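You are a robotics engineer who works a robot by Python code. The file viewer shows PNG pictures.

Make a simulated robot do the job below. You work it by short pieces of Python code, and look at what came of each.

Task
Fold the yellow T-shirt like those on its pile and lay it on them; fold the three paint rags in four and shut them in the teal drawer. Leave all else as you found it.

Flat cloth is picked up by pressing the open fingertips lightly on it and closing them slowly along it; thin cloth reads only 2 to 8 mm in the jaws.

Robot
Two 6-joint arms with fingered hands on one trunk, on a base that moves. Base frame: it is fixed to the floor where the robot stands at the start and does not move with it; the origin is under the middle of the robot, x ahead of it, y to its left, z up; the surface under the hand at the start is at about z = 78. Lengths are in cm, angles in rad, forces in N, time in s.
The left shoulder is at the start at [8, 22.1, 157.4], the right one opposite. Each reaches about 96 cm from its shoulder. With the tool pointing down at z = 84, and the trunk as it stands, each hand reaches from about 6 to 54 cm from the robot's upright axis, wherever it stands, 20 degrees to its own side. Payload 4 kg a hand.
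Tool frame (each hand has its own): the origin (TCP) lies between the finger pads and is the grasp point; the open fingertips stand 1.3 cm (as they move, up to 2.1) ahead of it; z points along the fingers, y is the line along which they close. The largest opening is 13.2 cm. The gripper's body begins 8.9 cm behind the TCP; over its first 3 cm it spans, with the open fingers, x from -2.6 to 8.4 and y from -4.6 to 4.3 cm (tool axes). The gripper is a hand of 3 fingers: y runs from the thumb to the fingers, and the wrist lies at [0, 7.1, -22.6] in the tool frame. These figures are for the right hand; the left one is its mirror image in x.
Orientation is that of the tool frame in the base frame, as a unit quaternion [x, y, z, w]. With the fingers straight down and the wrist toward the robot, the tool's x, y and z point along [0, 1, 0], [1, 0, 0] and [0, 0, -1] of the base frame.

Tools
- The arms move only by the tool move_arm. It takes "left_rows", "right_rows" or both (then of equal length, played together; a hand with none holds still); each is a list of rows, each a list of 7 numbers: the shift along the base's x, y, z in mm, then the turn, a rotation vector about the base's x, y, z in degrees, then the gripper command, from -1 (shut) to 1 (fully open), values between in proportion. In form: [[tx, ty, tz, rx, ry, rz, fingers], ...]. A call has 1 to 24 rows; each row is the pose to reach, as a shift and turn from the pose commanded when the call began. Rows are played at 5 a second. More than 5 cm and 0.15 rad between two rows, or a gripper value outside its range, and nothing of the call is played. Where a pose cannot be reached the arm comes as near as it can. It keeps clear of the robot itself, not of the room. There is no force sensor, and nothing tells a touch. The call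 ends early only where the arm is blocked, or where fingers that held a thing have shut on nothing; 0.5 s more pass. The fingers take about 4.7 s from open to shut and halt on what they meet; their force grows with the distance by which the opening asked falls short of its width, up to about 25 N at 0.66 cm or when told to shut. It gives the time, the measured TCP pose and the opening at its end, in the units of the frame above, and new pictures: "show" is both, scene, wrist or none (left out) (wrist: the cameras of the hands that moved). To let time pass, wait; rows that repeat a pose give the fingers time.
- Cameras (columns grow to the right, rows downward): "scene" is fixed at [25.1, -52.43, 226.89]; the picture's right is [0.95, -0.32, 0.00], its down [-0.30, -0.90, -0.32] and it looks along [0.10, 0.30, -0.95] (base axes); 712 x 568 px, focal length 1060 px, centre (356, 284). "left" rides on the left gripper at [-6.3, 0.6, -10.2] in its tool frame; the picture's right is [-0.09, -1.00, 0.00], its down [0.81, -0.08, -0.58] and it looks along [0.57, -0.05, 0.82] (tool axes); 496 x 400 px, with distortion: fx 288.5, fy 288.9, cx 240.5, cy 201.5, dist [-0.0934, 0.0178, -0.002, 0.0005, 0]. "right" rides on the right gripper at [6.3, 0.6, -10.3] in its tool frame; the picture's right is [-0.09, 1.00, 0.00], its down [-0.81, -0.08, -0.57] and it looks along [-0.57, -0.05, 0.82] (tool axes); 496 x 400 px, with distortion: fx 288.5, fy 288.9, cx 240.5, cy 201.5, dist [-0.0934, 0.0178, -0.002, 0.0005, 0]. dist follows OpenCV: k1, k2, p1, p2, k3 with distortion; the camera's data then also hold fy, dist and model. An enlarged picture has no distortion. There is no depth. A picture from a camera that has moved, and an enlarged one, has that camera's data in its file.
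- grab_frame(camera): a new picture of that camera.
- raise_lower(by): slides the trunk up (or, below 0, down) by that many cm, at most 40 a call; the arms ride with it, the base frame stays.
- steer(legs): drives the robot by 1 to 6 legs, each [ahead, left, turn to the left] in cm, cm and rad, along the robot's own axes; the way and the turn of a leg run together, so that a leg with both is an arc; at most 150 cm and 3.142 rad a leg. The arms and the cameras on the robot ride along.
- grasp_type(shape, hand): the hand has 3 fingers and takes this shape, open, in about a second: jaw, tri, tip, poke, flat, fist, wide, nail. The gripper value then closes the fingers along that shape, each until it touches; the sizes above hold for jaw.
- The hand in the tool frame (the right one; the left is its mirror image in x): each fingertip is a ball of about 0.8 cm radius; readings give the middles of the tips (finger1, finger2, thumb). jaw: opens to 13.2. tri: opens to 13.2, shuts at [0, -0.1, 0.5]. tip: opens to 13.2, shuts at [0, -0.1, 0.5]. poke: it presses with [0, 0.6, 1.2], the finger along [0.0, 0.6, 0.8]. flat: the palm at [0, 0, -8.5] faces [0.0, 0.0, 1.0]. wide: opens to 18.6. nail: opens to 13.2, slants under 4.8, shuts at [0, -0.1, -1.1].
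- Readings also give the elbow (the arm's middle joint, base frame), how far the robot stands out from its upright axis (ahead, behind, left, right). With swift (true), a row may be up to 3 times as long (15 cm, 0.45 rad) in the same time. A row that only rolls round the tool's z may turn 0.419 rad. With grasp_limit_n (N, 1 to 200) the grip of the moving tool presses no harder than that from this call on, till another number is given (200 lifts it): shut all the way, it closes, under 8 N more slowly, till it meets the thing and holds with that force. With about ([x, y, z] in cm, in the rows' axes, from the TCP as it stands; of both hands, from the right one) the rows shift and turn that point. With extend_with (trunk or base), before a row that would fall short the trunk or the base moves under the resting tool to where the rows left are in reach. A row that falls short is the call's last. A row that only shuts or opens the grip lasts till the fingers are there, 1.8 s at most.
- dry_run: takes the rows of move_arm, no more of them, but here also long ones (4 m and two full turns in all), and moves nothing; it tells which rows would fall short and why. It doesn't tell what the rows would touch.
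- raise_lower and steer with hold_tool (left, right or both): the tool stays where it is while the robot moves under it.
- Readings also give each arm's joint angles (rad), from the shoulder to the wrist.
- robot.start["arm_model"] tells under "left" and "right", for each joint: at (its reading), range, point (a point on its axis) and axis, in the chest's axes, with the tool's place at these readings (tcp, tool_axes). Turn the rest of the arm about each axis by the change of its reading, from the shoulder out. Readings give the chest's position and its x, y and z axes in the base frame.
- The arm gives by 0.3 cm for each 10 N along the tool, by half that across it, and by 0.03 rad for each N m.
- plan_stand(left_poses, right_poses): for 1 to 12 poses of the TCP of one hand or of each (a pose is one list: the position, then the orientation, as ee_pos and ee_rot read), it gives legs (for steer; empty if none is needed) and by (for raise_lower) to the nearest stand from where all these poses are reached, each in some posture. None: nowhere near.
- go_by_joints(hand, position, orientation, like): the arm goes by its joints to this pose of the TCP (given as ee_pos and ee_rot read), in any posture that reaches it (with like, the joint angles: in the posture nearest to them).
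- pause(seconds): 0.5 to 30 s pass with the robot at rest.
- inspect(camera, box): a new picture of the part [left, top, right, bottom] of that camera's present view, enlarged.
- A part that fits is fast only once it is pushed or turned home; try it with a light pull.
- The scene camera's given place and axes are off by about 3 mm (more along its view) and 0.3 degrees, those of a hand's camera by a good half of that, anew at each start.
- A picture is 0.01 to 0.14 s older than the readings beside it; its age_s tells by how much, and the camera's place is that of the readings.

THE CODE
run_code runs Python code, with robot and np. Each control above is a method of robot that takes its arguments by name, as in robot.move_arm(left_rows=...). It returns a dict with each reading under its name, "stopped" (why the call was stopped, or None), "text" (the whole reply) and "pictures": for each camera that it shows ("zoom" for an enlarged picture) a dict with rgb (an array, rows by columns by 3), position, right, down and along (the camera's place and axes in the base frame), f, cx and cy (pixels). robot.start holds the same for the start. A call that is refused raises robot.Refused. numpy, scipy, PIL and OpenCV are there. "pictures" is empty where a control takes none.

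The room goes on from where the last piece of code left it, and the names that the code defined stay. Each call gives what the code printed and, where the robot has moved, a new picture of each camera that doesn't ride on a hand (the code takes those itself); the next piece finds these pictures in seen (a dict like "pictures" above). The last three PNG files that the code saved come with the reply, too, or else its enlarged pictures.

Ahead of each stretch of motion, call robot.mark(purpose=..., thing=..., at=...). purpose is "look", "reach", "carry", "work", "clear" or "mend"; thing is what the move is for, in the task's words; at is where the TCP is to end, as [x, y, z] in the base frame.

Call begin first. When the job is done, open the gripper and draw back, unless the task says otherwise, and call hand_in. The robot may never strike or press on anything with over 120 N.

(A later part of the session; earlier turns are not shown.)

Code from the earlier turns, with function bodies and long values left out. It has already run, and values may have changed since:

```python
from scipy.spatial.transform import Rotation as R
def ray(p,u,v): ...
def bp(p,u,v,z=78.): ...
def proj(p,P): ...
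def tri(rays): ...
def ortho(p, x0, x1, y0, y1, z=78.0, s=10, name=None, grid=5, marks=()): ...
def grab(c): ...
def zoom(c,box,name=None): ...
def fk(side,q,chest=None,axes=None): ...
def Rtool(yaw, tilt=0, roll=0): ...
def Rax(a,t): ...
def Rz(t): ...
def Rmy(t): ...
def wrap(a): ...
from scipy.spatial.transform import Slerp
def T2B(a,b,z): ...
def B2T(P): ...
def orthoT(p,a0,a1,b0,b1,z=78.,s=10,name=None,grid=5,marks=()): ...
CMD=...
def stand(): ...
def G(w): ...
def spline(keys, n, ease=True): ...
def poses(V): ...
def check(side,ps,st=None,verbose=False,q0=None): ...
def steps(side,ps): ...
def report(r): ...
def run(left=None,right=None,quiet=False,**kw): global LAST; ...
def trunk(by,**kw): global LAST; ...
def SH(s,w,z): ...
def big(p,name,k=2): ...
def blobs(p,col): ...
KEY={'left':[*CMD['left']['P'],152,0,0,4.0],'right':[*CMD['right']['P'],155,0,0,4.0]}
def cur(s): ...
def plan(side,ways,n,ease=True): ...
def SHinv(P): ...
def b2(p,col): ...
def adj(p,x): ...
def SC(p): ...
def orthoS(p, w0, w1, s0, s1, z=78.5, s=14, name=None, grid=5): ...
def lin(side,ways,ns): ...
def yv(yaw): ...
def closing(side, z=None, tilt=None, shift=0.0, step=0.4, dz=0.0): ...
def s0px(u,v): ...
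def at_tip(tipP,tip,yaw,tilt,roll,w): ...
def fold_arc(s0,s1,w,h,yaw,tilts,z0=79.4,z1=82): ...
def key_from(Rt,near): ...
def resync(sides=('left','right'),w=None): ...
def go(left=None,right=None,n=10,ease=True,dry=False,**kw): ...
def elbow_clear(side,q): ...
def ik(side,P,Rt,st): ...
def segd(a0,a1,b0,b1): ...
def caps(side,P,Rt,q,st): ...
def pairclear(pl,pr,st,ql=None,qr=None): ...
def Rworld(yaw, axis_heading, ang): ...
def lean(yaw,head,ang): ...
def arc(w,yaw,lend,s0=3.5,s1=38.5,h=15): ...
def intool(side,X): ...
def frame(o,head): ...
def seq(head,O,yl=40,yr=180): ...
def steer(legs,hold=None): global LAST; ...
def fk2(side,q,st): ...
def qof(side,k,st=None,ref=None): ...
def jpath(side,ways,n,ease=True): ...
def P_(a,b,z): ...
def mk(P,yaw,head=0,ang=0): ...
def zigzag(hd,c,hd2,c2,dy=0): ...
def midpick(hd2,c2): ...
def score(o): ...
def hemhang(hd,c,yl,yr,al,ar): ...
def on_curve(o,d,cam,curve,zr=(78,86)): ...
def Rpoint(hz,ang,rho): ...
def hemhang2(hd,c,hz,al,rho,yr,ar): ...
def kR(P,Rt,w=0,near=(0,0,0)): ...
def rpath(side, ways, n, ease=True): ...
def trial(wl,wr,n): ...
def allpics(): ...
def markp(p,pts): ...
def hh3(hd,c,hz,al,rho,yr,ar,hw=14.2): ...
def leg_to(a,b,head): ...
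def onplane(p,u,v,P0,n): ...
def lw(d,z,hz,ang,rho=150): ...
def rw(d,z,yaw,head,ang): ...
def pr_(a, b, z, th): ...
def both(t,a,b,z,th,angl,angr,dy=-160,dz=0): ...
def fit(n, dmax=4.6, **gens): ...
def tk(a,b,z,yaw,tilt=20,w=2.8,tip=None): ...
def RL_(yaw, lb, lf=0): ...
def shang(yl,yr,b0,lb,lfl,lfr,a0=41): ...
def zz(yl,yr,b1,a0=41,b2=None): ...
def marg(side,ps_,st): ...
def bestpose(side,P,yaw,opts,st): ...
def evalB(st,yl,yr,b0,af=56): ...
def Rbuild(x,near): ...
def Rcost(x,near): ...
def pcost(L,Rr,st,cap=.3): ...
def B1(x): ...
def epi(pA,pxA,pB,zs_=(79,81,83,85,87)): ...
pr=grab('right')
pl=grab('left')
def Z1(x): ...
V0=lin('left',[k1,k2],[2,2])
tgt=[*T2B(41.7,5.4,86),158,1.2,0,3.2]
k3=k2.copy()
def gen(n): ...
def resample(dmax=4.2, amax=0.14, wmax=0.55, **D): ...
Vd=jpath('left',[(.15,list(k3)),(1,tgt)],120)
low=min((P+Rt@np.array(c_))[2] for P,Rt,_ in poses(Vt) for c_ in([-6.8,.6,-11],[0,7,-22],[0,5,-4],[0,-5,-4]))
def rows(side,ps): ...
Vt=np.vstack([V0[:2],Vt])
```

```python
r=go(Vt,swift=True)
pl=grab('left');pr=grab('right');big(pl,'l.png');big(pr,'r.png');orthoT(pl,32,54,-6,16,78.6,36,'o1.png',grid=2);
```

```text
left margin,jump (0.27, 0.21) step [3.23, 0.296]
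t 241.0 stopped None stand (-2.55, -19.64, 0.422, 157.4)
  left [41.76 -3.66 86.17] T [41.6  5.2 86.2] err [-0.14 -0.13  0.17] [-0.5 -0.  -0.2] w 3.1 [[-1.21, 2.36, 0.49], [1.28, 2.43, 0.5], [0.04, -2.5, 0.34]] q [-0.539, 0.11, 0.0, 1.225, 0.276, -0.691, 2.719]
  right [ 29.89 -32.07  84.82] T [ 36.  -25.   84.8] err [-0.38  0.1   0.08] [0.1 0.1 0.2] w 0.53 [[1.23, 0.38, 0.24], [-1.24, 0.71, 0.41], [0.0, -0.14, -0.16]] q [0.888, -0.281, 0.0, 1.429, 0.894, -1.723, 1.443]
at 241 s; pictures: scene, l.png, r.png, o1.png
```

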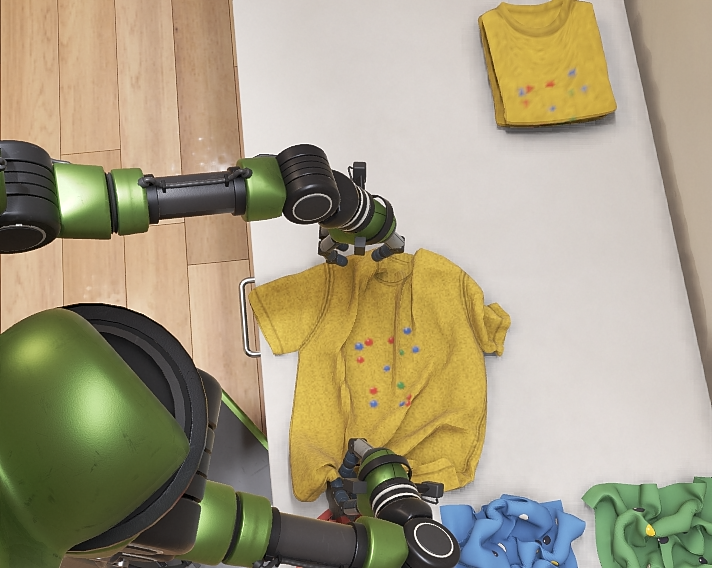

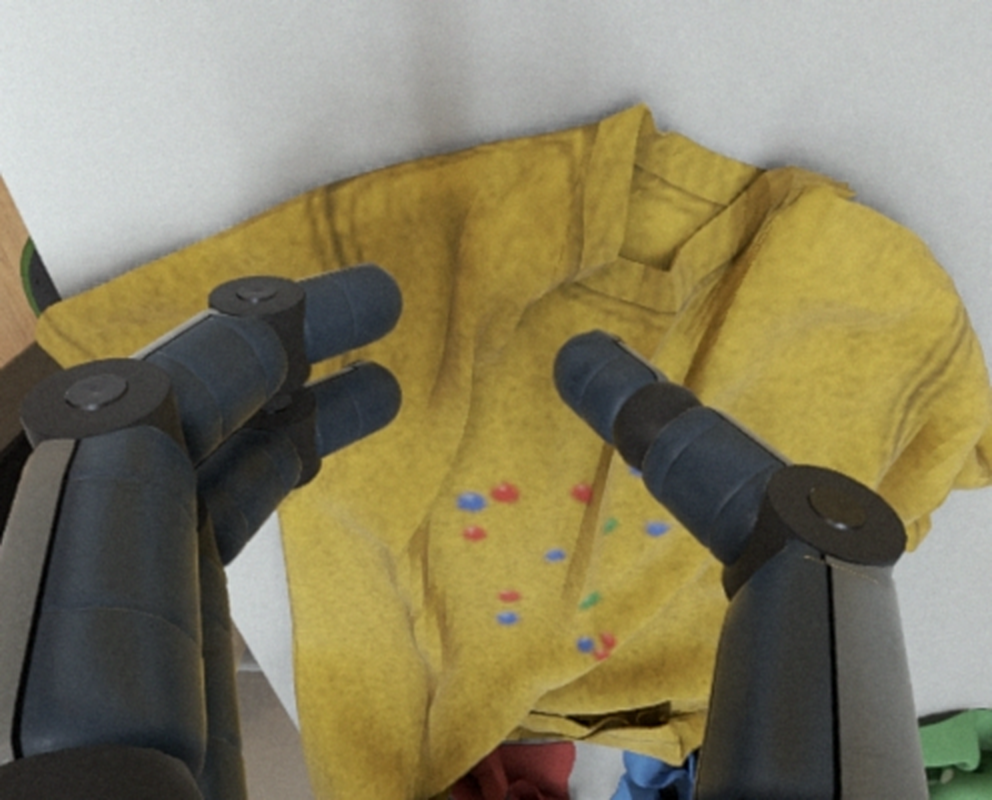

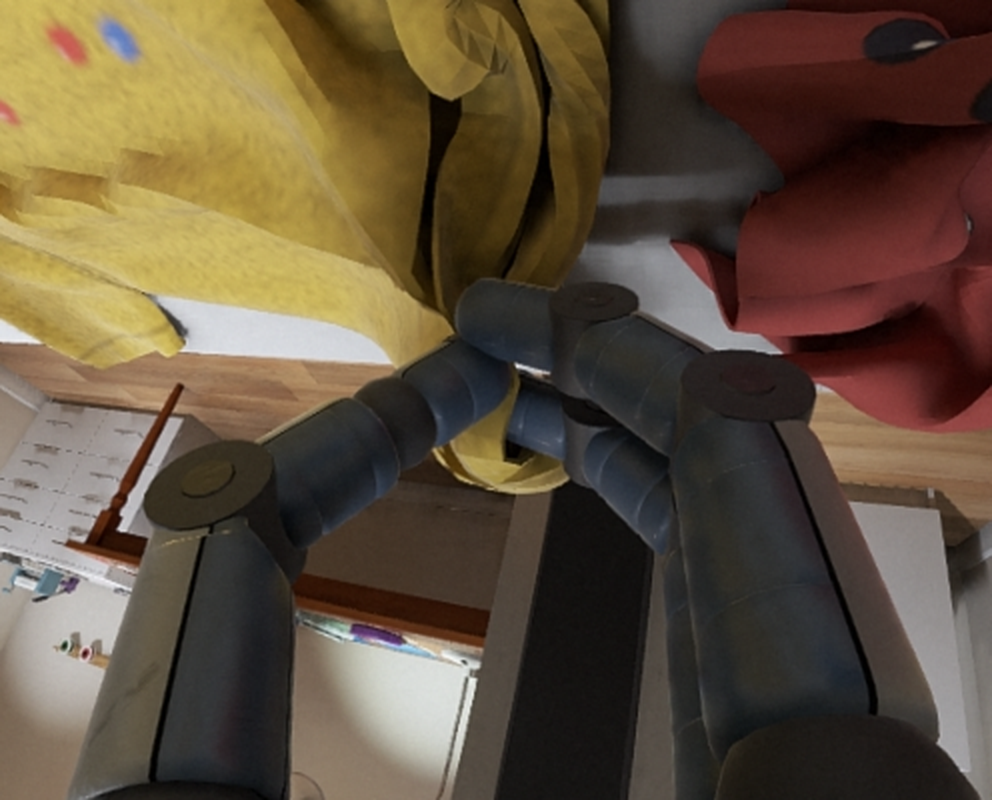

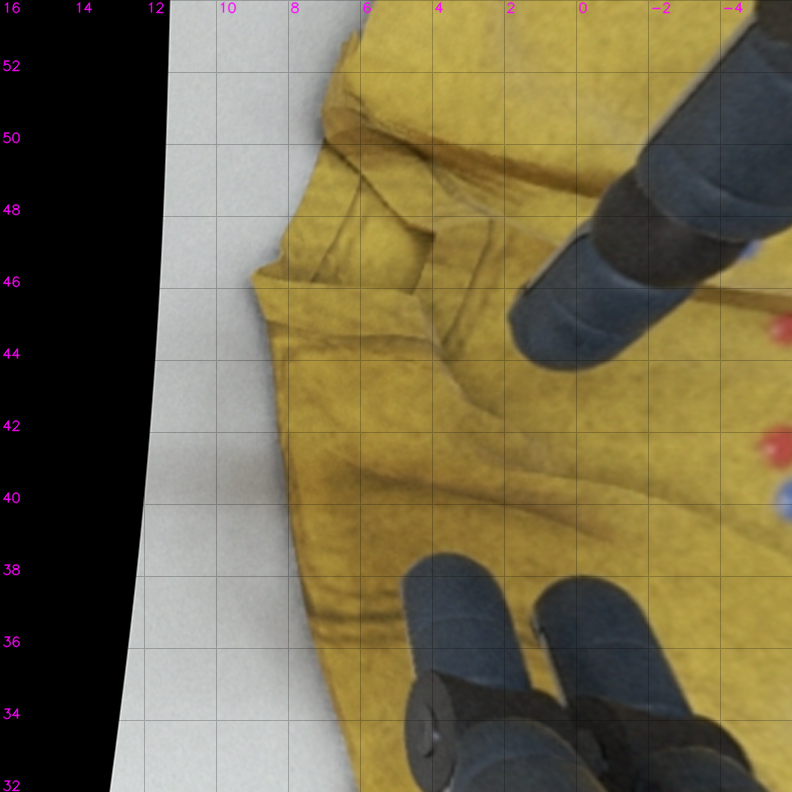

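```python
kp=[*T2B(41.85,5.8,79.17),159,1.6,0,3.6]
V=plan('left',[(.6,[*T2B(41.85,5.8,81.2),159,1.6,0,3.6]),(1,kp)],6)
r=go(V)
r=go(closing('left'))
pl=grab('left');big(pl,'l.png');zs=zoom('scene',(290,200,450,320),'z2.png')
```

```text
left margin,jump (0.27, 0.09) step [1.8, 0.009]
t 242.8 stopped None stand (-2.55, -19.64, 0.422, 157.41)
  left [42.18 -3.32 79.64] T [41.9  5.7 79.6] err [ 0.05 -0.15  0.47] [-0.7 -0.6 -0.3] w 3.61 [[-1.15, 2.58, 0.49], [1.2, 2.62, 0.6], [-0.04, -2.58, 0.35]] q [-0.529, 0.227, 0.0, 0.853, 0.412, -0.447, 2.566]
  right [ 29.88 -32.08  84.8 ] T [ 36.  -25.   84.8] err [-0.39  0.09  0.06] [0.2 0.2 0.2] w 0.53 [[1.23, 0.38, 0.24], [-1.24, 0.71, 0.41], [0.0, -0.14, -0.16]] q [0.887, -0.281, 0.0, 1.428, 0.894, -1.721, 1.443]
left margin,jump (0.39, 0.05) step [0.0, 0.0]
t 247.4 stopped None stand (-2.55, -19.64, 0.422, 157.4)
  left [42.01 -3.28 79.37] T [41.8  5.7 79.4] err [-0.12 -0.11  0.2 ] [-0.5  0.1 -0.3] w 0.9 [[-1.19, 0.78, 0.32], [1.2, 0.77, 0.33], [0.04, -0.73, 0.08]] q [-0.532, 0.234, 0.0, 0.84, 0.398, -0.449, 2.578]
  right [ 29.9  -32.07  84.81] T [ 36.  -25.   84.8] err [-0.37  0.1   0.07] [0.2 0.2 0.2] w 0.53 [[1.23, 0.38, 0.24], [-1.24, 0.71, 0.41], [0.0, -0.14, -0.16]] q [0.888, -0.281, 0.0, 1.429, 0.894, -1.721, 1.443]
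at 247 s; pictures: scene, l.png, z2.png
```

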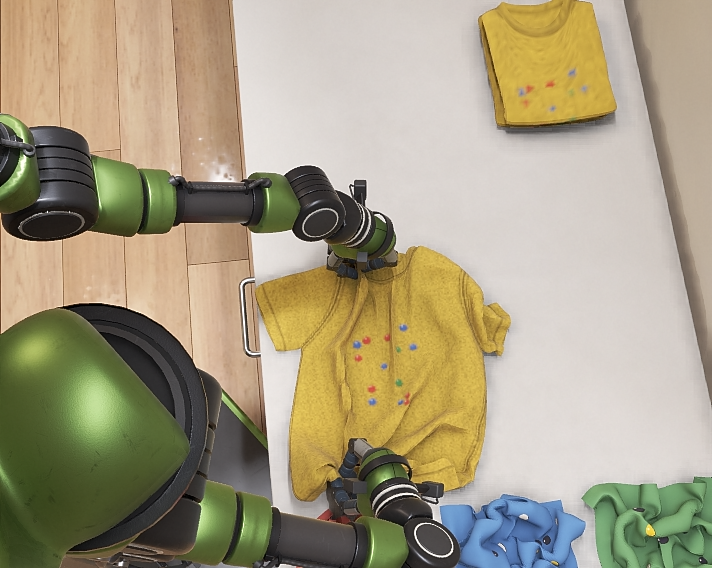

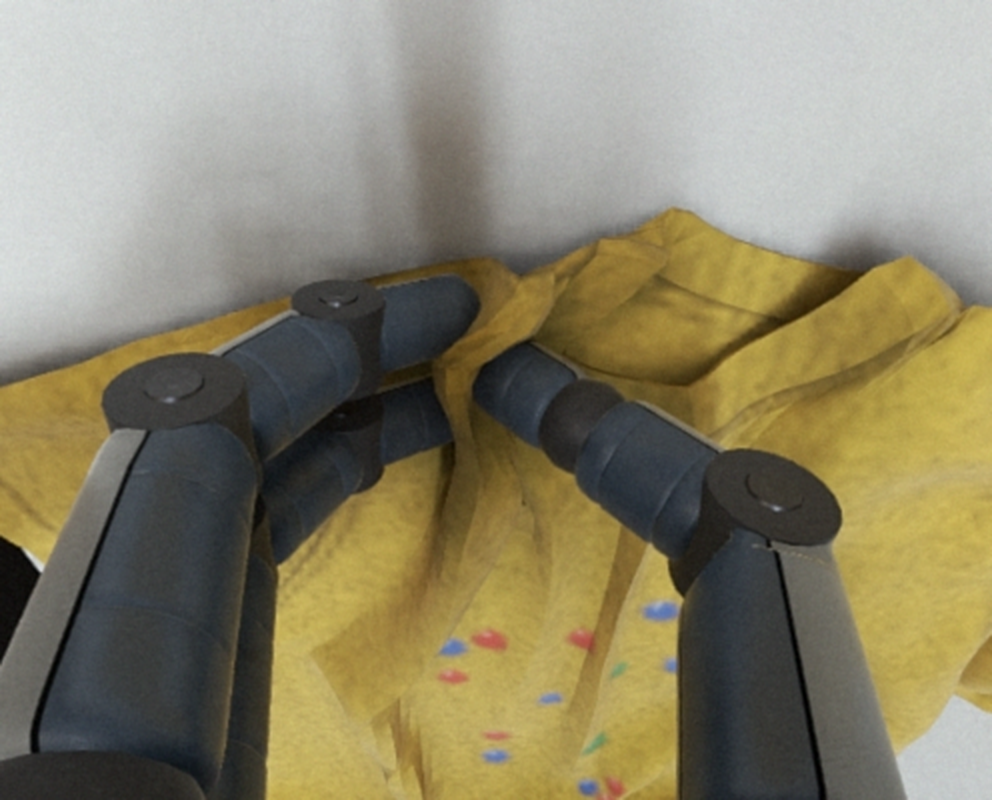

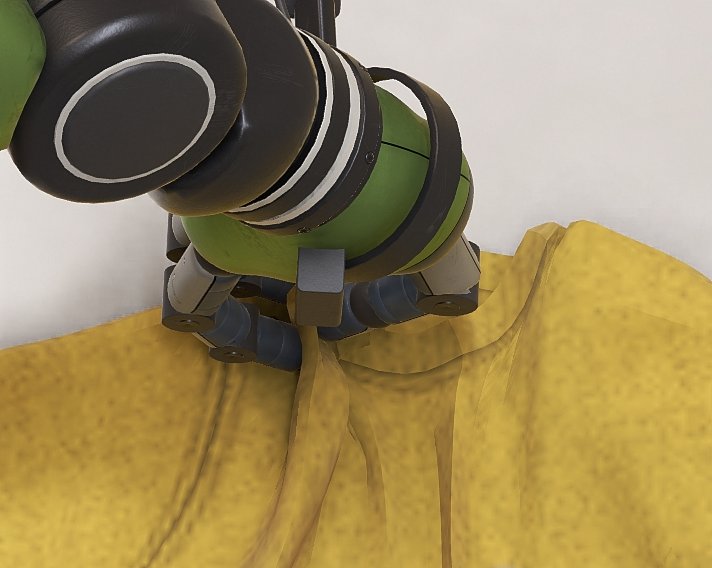

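```python
wl=[(.3,T2B(42.5,8.5,88),RL_(161,0,0),0),(.65,T2B(44,14,103),RL_(163,0,0),0),(1,T2B(45,17,114.5),RL_(165,0,2),0)]
wr=[(.3,T2B(39.5,-24,91),RL_(-109,27,-16),0),(.65,T2B(43,-20,104),RL_(-111,37,-15),0),(1,T2B(45,-17.8,115),RL_(-112,40,-16),0)]
VL,VR,o=trial(wl,wr,16);print(o,np.linalg.norm(VL[:,:3]-VR[:,:3],axis=1).round(1))
robot.mark(purpose='work',thing='yellow T-shirt',at=[float(x) for x in VL[-1][:3]])
r=go(VL,VR)
ps=grab('scene');pl=grab('left');pr=grab('right');big(pl,'l.png');big(pr,'r.png');big(ps,'s.png')
```

```text
((0.19, 0.11), (0.12, 0.09), (np.float64(3.54), 0.011), (np.float64(3.13), 0.044), np.float64(34.8), np.float64(34.8), ((22.5, 0, 'body', 'f2'), 0.19, 0.12)) [31.8 31.9 32.1 32.4 32.7 33.1 33.4 33.6 33.8 34.  34.2 34.4 34.6 34.7
 34.8 34.8]
left margin,jump (0.19, 0.11) step [3.54, 0.011]
right margin,jump (0.12, 0.09) step [3.13, 0.044]
t 251.3 stopped None stand (-2.55, -19.64, 0.422, 157.4)
  left [ 47.49   6.99 114.64] T [ 44.9  16.9 114.6] err [-0.09 -0.12  0.14] [-0.3 -0.1 -0.3] w 0.88 [[-1.24, 0.67, 0.31], [1.2, 0.77, 0.33], [-0.03, -0.67, -0.02]] q [-0.3, 0.264, 0.0, 1.864, 0.264, -1.435, 2.812]
  right [ 39.92 -26.76 115.12] T [ 44.7 -17.7 115.1] err [-0.3   0.15  0.12] [0.3 0.4 0.3] w 0.51 [[1.23, 0.38, 0.24], [-1.24, 0.71, 0.41], [0.0, -0.14, -0.16]] q [0.805, -0.251, 0.0, 2.149, 1.459, -1.824, 2.241]
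at 252 s; pictures: scene, l.png, r.png, s.png
```

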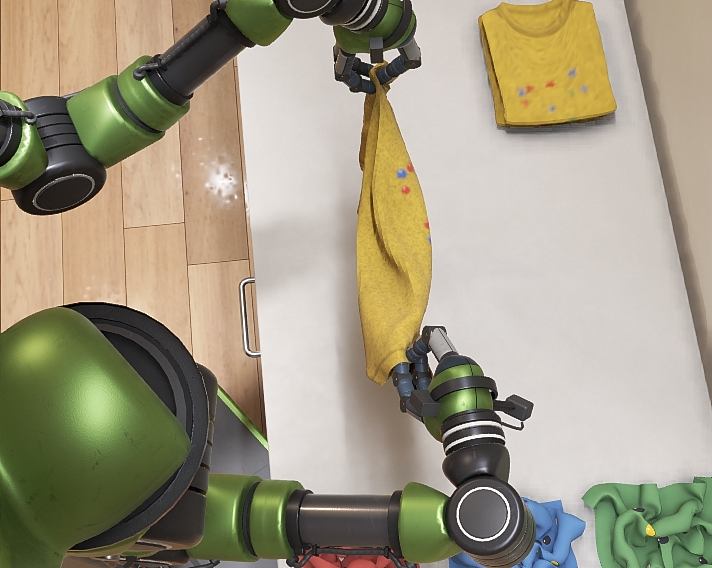

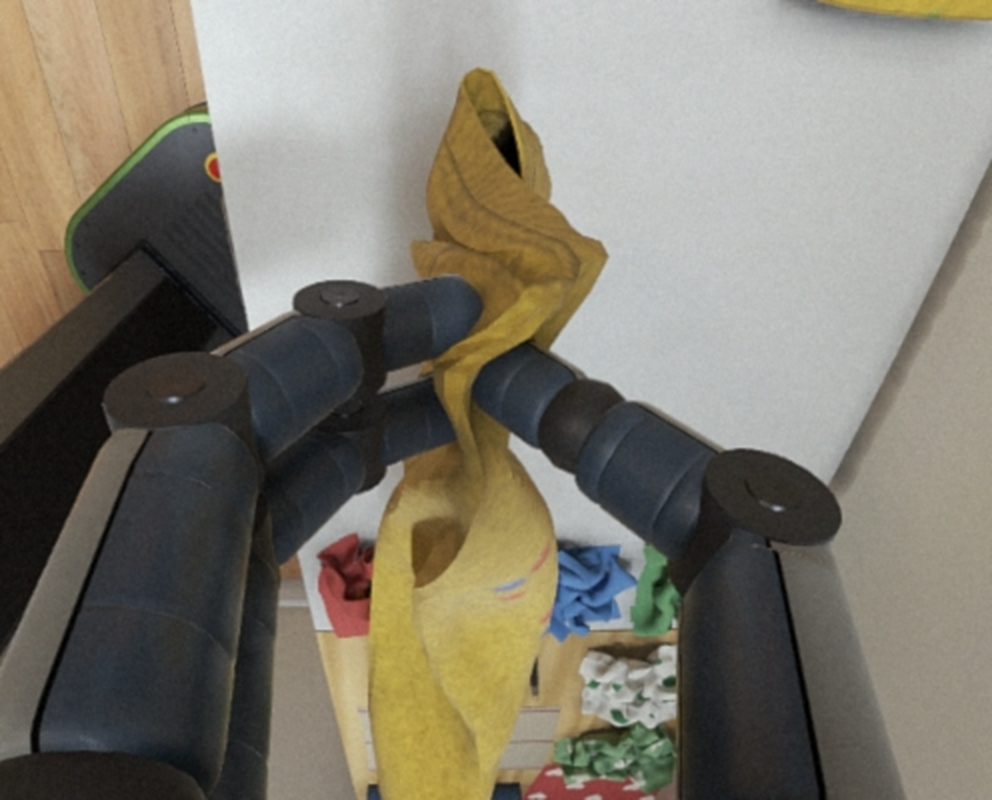

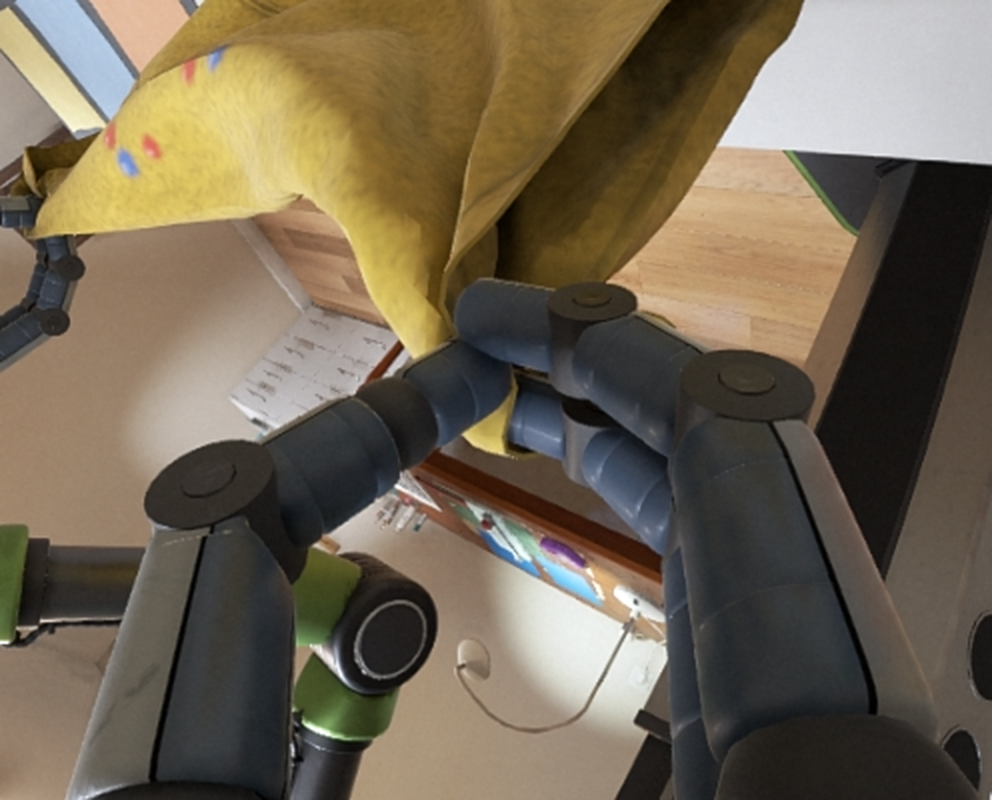

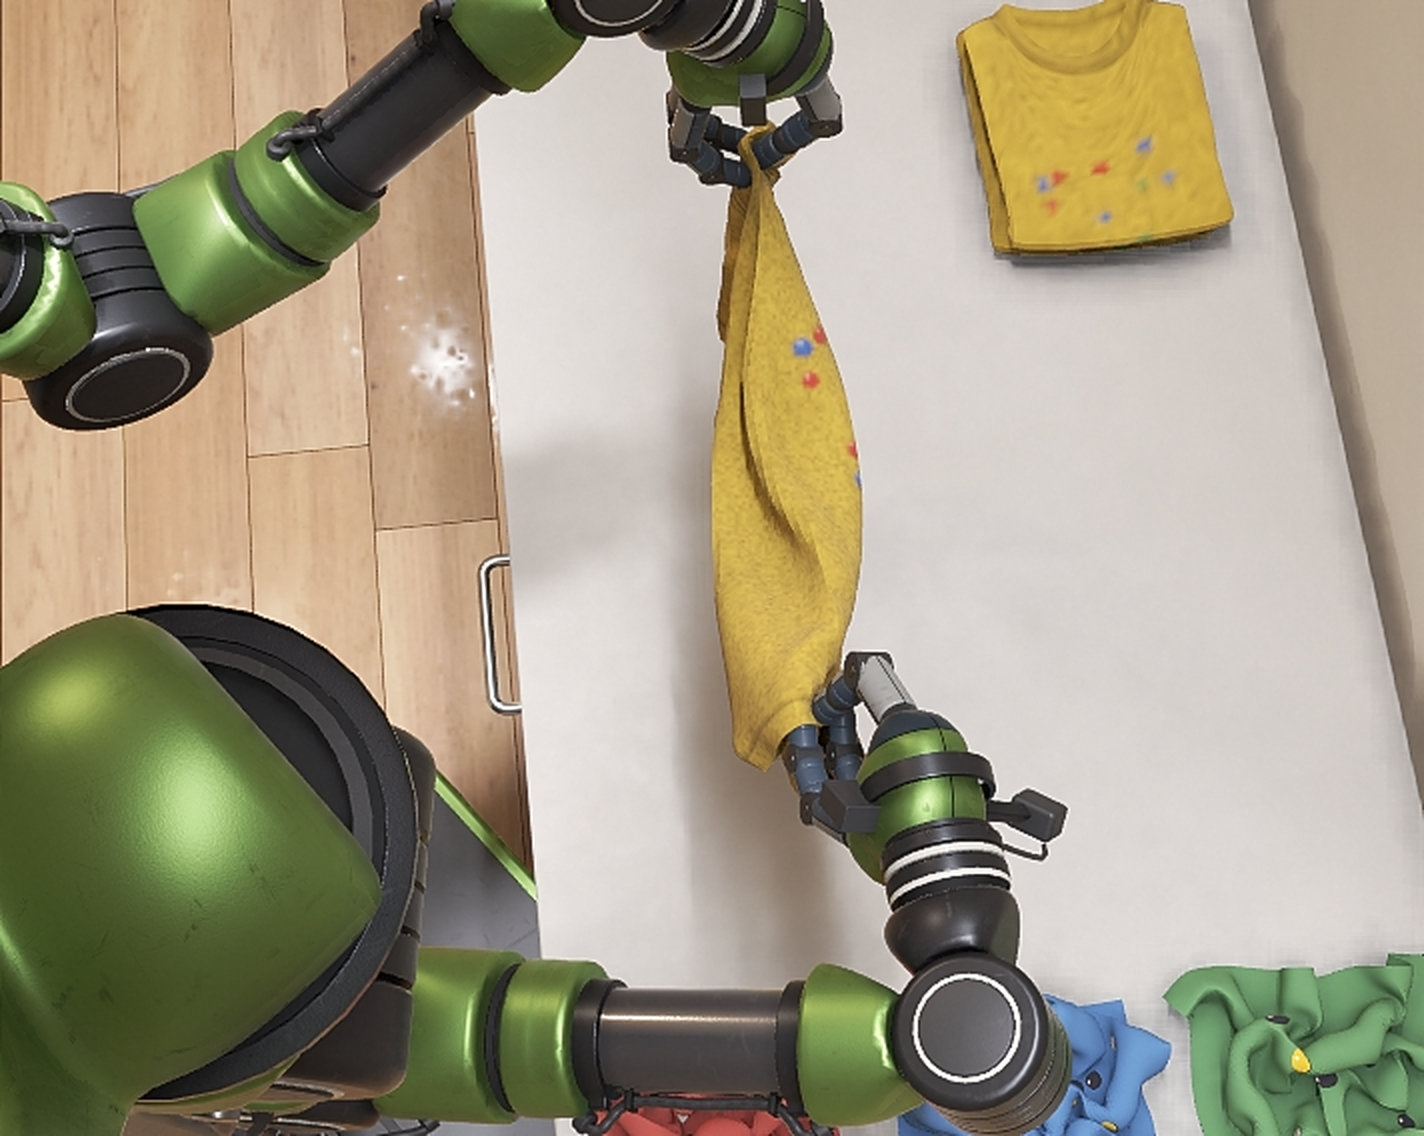

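```python
wl=[(1,T2B(45,19.2,114.5),RL_(165,0,2),0)];wr=[(1,T2B(45,-18.4,115),RL_(-110,42,-14),0)]
VL,VR,o=trial(wl,wr,4);print(o)
r=go(VL,VR)
ps=grab('scene');pl=grab('left');pr=grab('right');big(pl,'l.png');big(pr,'r.png');zs=zoom('scene',(230,30,560,420),'z1.png')
```

```text
((0.19, 0.02), (0.16, 0.02), (np.float64(0.73), 0), (np.float64(0.2), 0.023), np.float64(37.6), np.float64(37.6), ((27.0, 0, 'up', 'up'), 0.19, 0.16))
left margin,jump (0.19, 0.02) step [0.73, 0.0]
right margin,jump (0.16, 0.02) step [0.2, 0.023]
t 254.1 stopped None stand (-2.55, -19.64, 0.422, 157.4)
  left [ 47.91   9.15 114.61] T [ 44.9  19.1 114.6] err [-0.13 -0.11  0.11] [-0.3 -0.1 -0.3] w 0.88 [[-1.24, 0.67, 0.31], [1.2, 0.77, 0.33], [-0.03, -0.67, -0.02]] q [-0.255, 0.281, 0.0, 1.838, 0.293, -1.436, 2.77]
  right [ 39.78 -27.41 115.11] T [ 44.7 -18.4 115.1] err [-0.32  0.08  0.11] [-0.1  0.2 -0. ] w 0.51 [[1.23, 0.38, 0.24], [-1.21, 0.78, 0.3], [0.0, -0.14, -0.16]] q [0.85, -0.267, 0.0, 2.145, 1.499, -1.845, 2.168]
at 254 s; pictures: scene, l.png, r.png, z1.png
```

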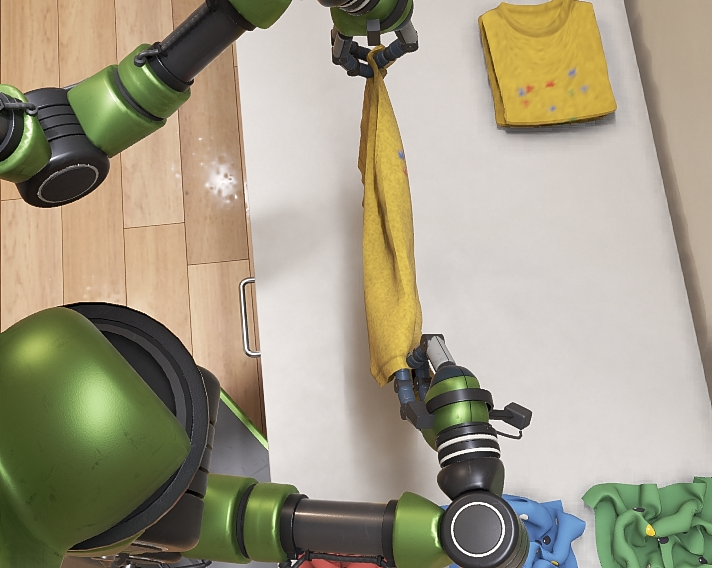

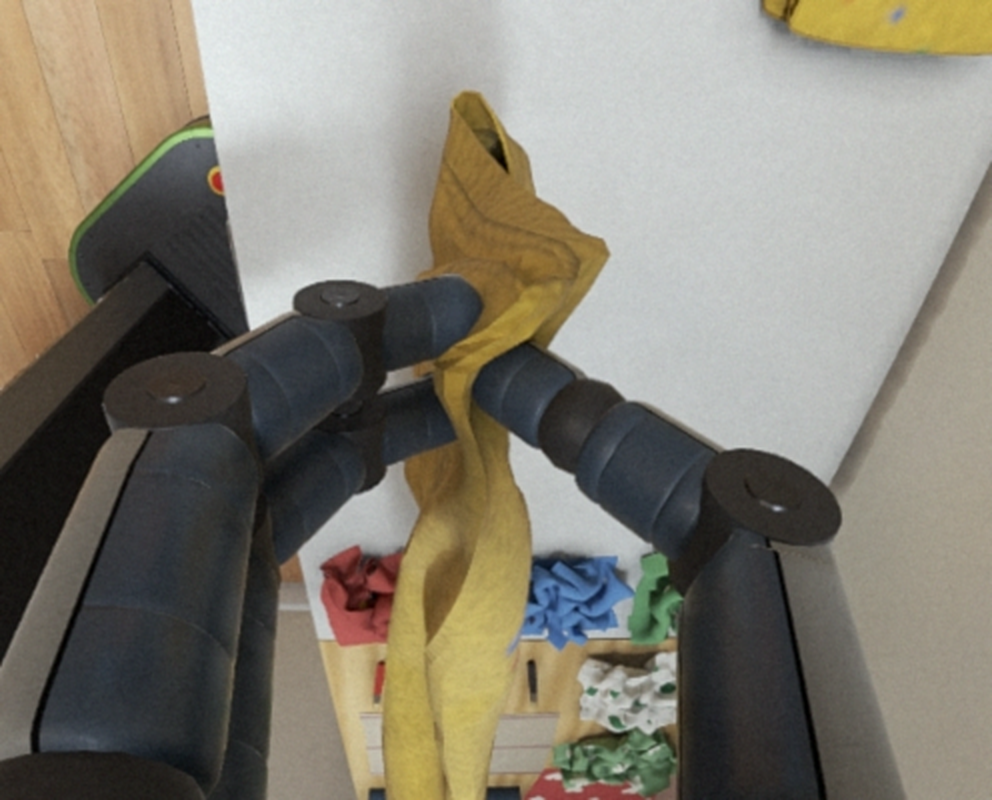

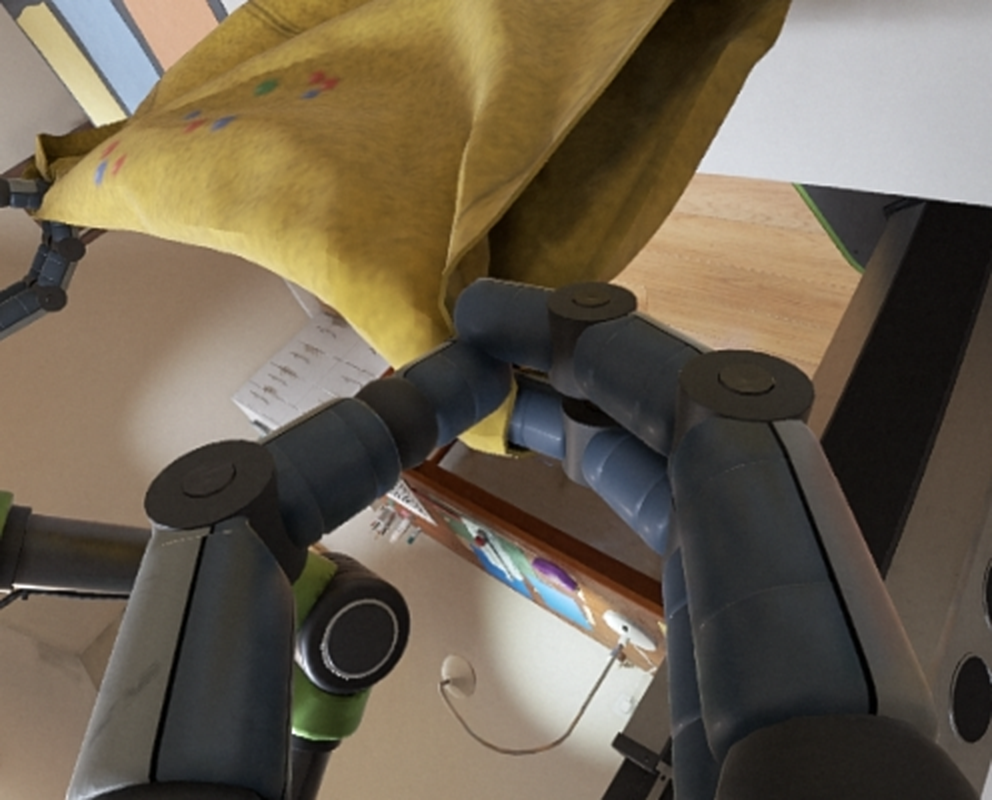

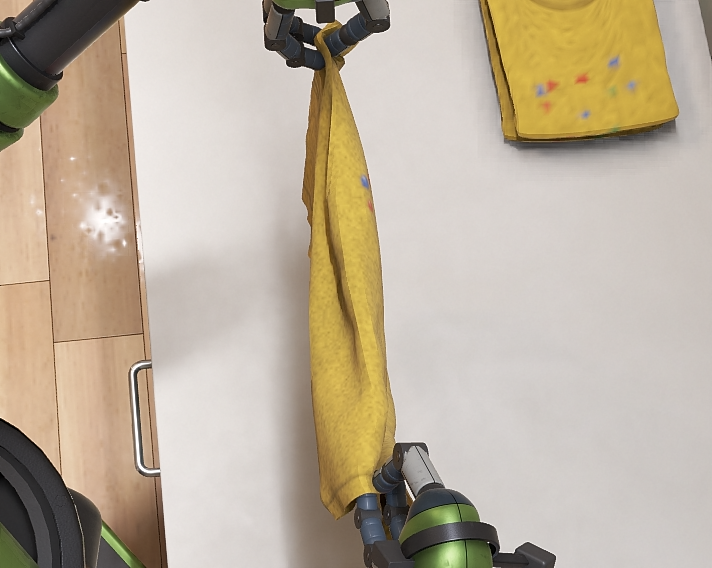

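```python
def zk(t,a,z,lfl,lfr,bR=-20.2,D=38.4,dzr=1.0,lbr=42,yr=-110,yl=165):
    return (t,T2B(a,bR+D,z),RL_(yl,0,lfl),0),(t,T2B(a+.2,bR,z+dzr),RL_(yr,lbr,lfr),0)
W=[zk(.2,41.5,114,0,-24,bR=-19.3,yr=-112),zk(.38,45,110.3,2,-16),zk(.56,50,105.6,5,-10),zk(.74,55.5,101,9,-6),zk(1,63,95.3,14,0)]
VL,VR,o=trial([w[0] for w in W],[w[1] for w in W],16);print(o)
for a_,b_ in zip(VL,VR):print(B2T(a_[:3]).round(1),B2T(b_[:3]).round(1),np.linalg.norm(a_[:3]-b_[:3]).round(1))
_=go(VL,VR,dry=True)
```

```text
((0.19, 0.19), (0.08, 0.11), (np.float64(2.87), 0.028), (np.float64(2.87), 0.066), np.float64(38.5), np.float64(38.4), ((26.5, 2, 'up', 'up'), 0.19, 0.08))
[ 44.4  19.2 114.5] [ 44.4 -18.5 115. ] 37.8
[ 42.9  19.2 114.4] [ 43.  -18.9 115. ] 38.1
[ 41.8  19.1 114.2] [ 41.9 -19.2 115. ] 38.3
[ 41.5  19.1 113.9] [ 41.7 -19.3 115. ] 38.4
[ 42.6  18.7 112.7] [ 42.8 -19.7 113.8] 38.5
[ 44.5  18.3 110.9] [ 44.7 -20.1 111.9] 38.4
[ 46.2  18.1 109.1] [ 46.4 -20.3 110.1] 38.4
[ 48.2  18.2 107.2] [ 48.4 -20.2 108.2] 38.4
[ 50.3  18.2 105.3] [ 50.5 -20.2 106.3] 38.4
[ 52.5  18.2 103.4] [ 52.7 -20.2 104.4] 38.4
[ 54.7  18.2 101.6] [ 54.9 -20.2 102.6] 38.4
[56.9 18.2 99.9] [ 57.1 -20.2 100.9] 38.4
[58.9 18.2 98.3] [ 59.1 -20.2  99.3] 38.4
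[61.  18.2 96.8] [ 61.2 -20.2  97.8] 38.4
[62.5 18.2 95.7] [ 62.7 -20.2  96.7] 38.4
[63.  18.2 95.3] [ 63.2 -20.2  96.3] 38.4
left margin,jump (0.19, 0.19) step [2.87, 0.028]
right margin,jump (0.08, 0.11) step [2.87, 0.066]
ok
at 254 s; pictures: scene
```

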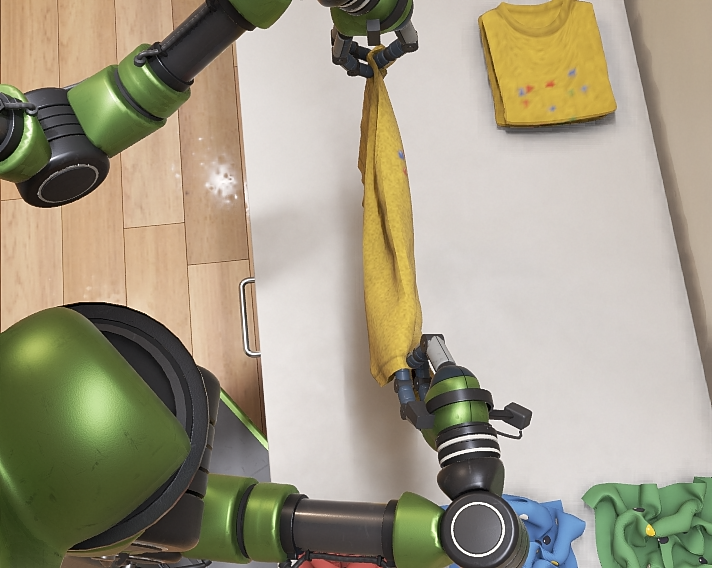

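```python
robot.mark(purpose='work',thing='yellow T-shirt',at=[float(x) for x in VL[-1][:3]])
r=go(VL,VR)
ps=grab('scene');pl=grab('left');pr=grab('right');big(pl,'l.png');big(pr,'r.png');zs=zoom('scene',(330,110,630,450),'z1.png')
```

```text
left margin,jump (0.19, 0.19) step [2.87, 0.028]
right margin,jump (0.08, 0.11) step [2.87, 0.066]
t 258.9 stopped None stand (-2.55, -19.64, 0.422, 157.4)
  left [65.3   4.33 95.42] T [62.9 18.  95.4] err [-0.12 -0.15  0.12] [-0.2  0.1 -0.5] w 0.86 [[-1.24, 0.67, 0.31], [1.21, 0.72, 0.28], [-0.03, -0.67, -0.02]] q [-0.358, 0.689, 0.0, 0.539, 0.728, -0.403, 2.248]
  right [ 57.14 -33.01  96.32] T [ 62.8 -20.2  96.3] err [-0.36  0.09  0.02] [0.1 0.5 0.2] w 0.48 [[1.23, 0.38, 0.24], [-1.21, 0.78, 0.3], [0.01, -0.05, -0.13]] q [0.822, 0.148, 0.0, 1.168, 1.405, -1.632, 1.401]
at 259 s; pictures: scene, l.png, r.png, z1.png
```

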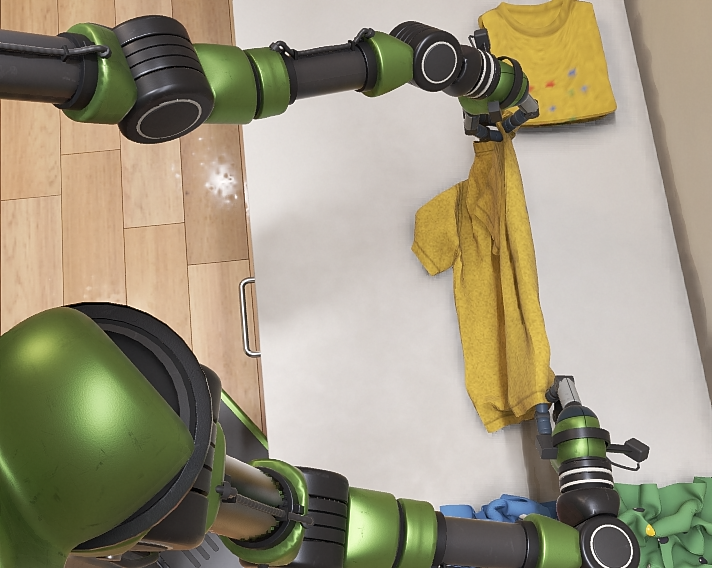

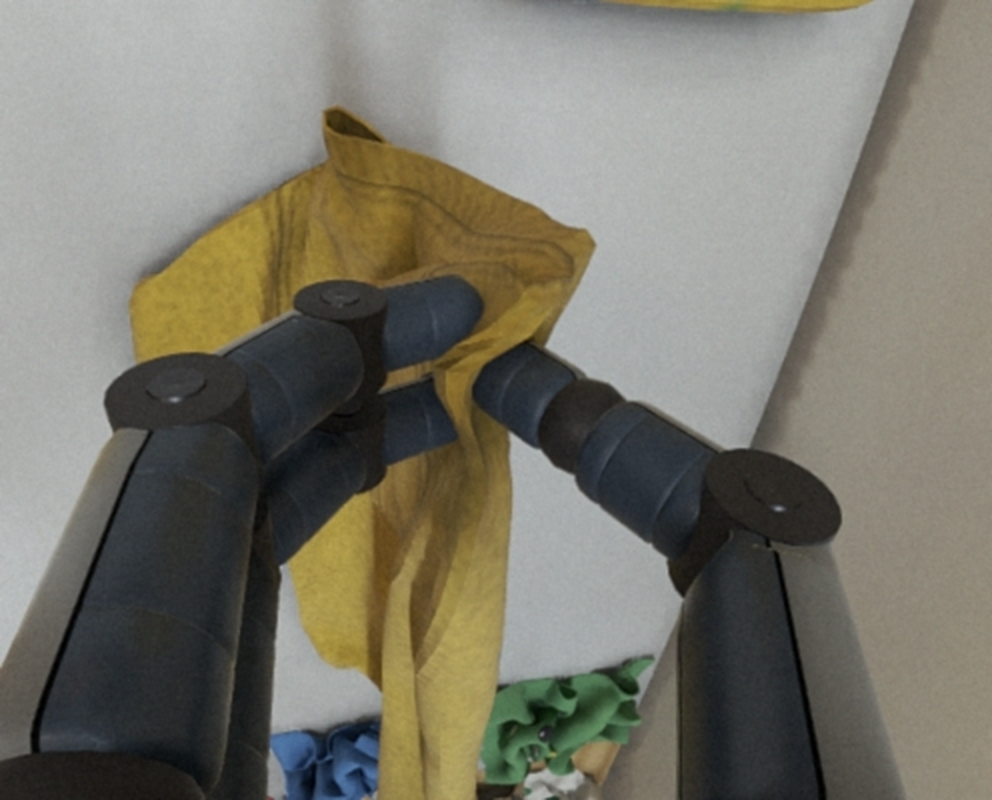

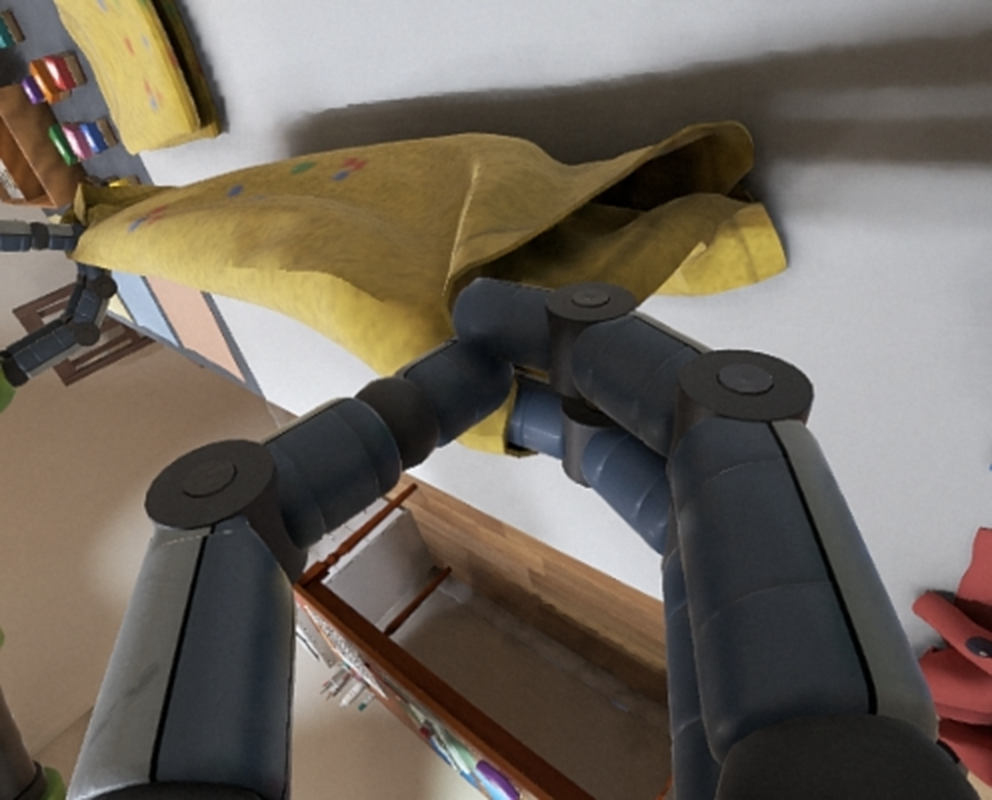

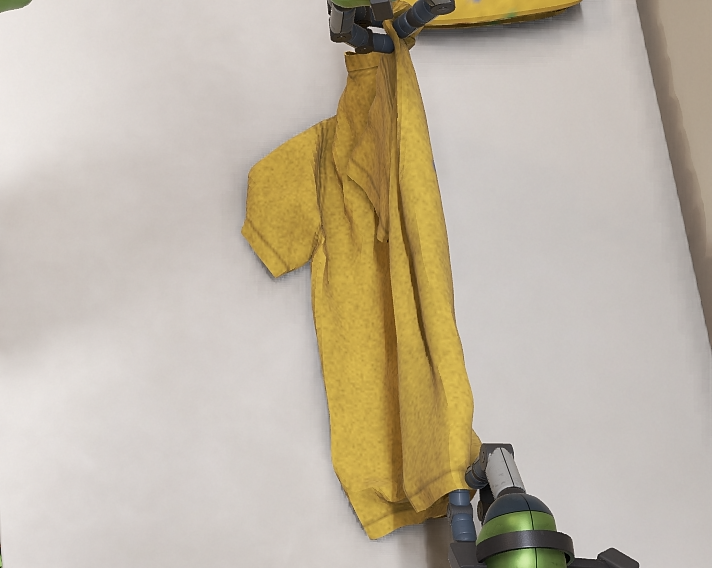

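```python
orthoT(SC(zs),42,72,-26,24,78.5,22,'o1.png',grid=2);
for px in((750,170),(745,125),(785,265),(760,205),(680,290)):print(px,[B2T(bp(pr,px[0]/2,px[1]/2,z_)).round(1) for z_ in(78.4,80,82)])
for px in((335,108),(325,165),(280,190),(130,300)):print(px,[B2T(bp(pl,px[0]/2,px[1]/2,z_)).round(1) for z_ in(78.4,80,82)])
```

```text
(750, 170) [array([ 61. , -19. ,  78.4]), array([ 61.6, -19.6,  80. ]), array([ 62.2, -20.4,  82. ])]
(745, 125) [array([ 62.8, -18.8,  78.4]), array([ 63.2, -19.4,  80. ]), array([ 63.7, -20.2,  82. ])]
(785, 265) [array([ 57. , -20.6,  78.4]), array([ 57.8, -21.1,  80. ]), array([ 58.7, -21.7,  82. ])]
(760, 205) [array([ 59.6, -19.5,  78.4]), array([ 60.2, -20. ,  80. ]), array([ 61. , -20.8,  82. ])]
(680, 290) [array([ 55. , -15.6,  78.4]), array([ 55.9, -16.5,  80. ]), array([ 57.1, -17.5,  82. ])]
(335, 108) [array([60.8, 20.6, 78.4]), array([60.8, 20.8, 80. ]), array([60.7, 21.1, 82. ])]
(325, 165) [array([60.2, 18.3, 78.4]), array([60.2, 18.7, 80. ]), array([60.2, 19.1, 82. ])]
(280, 190) [array([58.1, 17.3, 78.4]), array([58.2, 17.8, 80. ]), array([58.4, 18.3, 82. ])]
(130, 300) [array([50.6, 12.7, 78.4]), array([51.2, 13.4, 80. ]), array([51.9, 14.3, 82. ])]
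at 259 s; pictures: o1.png
```

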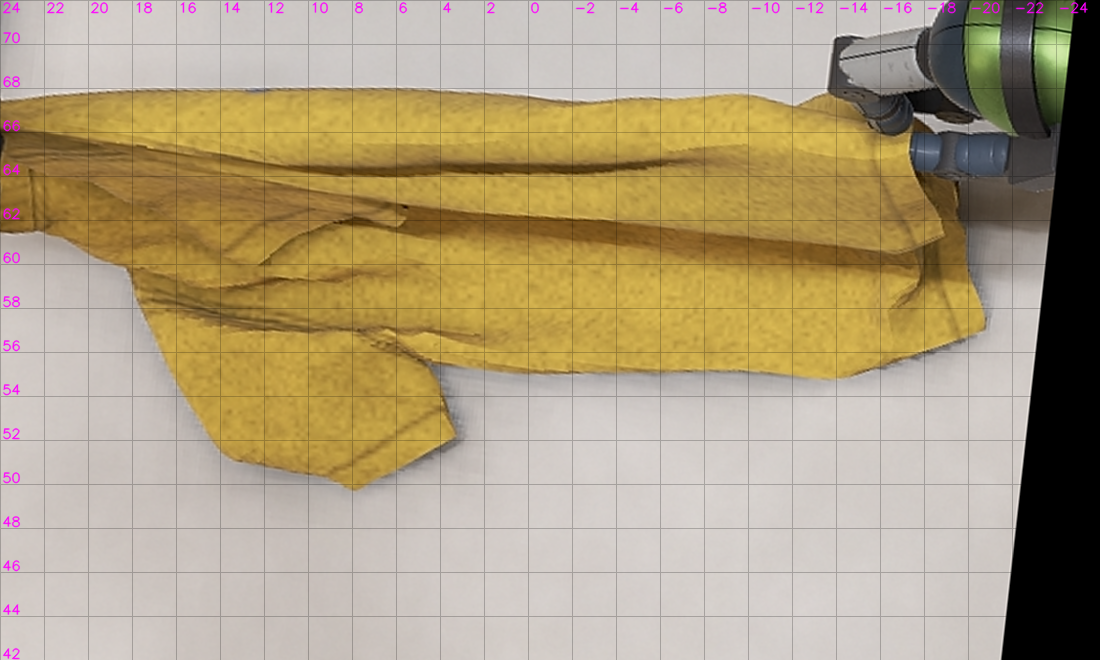

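```python
W=[zk(.25,58.8,92.6,16,2),zk(.5,54.6,87.8,20,5,dzr=.8),zk(.76,50,83.5,24,8,dzr=.6),zk(1,46.6,81,27,10,dzr=.4,D=38.2)]
VL,VR,o=trial([w[0] for w in W],[w[1] for w in W],14);print(o)
robot.mark(purpose='work',thing='yellow T-shirt',at=[float(x) for x in VL[-1][:3]])
r=go(VL,VR)
ps=grab('scene');pl=grab('left');pr=grab('right');big(pl,'l.png');big(pr,'r.png');zs=zoom('scene',(300,120,600,460),'z1.png')
```

```text
((0.23, 0.2), (0.38, 0.07), (np.float64(2.22), 0.023), (np.float64(2.28), 0.017), np.float64(38.4), np.float64(38.2), ((29.8, 0, 'up', 'up'), 0.23, 0.38))
left margin,jump (0.23, 0.2) step [2.22, 0.023]
right margin,jump (0.38, 0.07) step [2.28, 0.017]
t 263.0 stopped None stand (-2.55, -19.64, 0.422, 157.4)
  left [49.22  7.64 81.18] T [46.5 17.9 81.2] err [-0.13 -0.11  0.18] [-0.3  0.1 -0.4] w 0.86 [[-1.24, 0.67, 0.31], [1.21, 0.72, 0.28], [-0.03, -0.67, -0.02]] q [-0.215, 0.278, 0.0, 0.625, 2.032, -0.478, 0.85]
  right [ 41.15 -29.51  81.5 ] T [ 46.5 -20.1  81.5] err [-0.32  0.12  0.1 ] [-0.1  0.5  0.3] w 0.48 [[1.23, 0.38, 0.24], [-1.21, 0.78, 0.3], [0.01, -0.05, -0.13]] q [0.972, -0.086, 0.0, 0.892, 1.361, -1.606, 0.731]
at 263 s; pictures: scene, l.png, r.png, z1.png
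```

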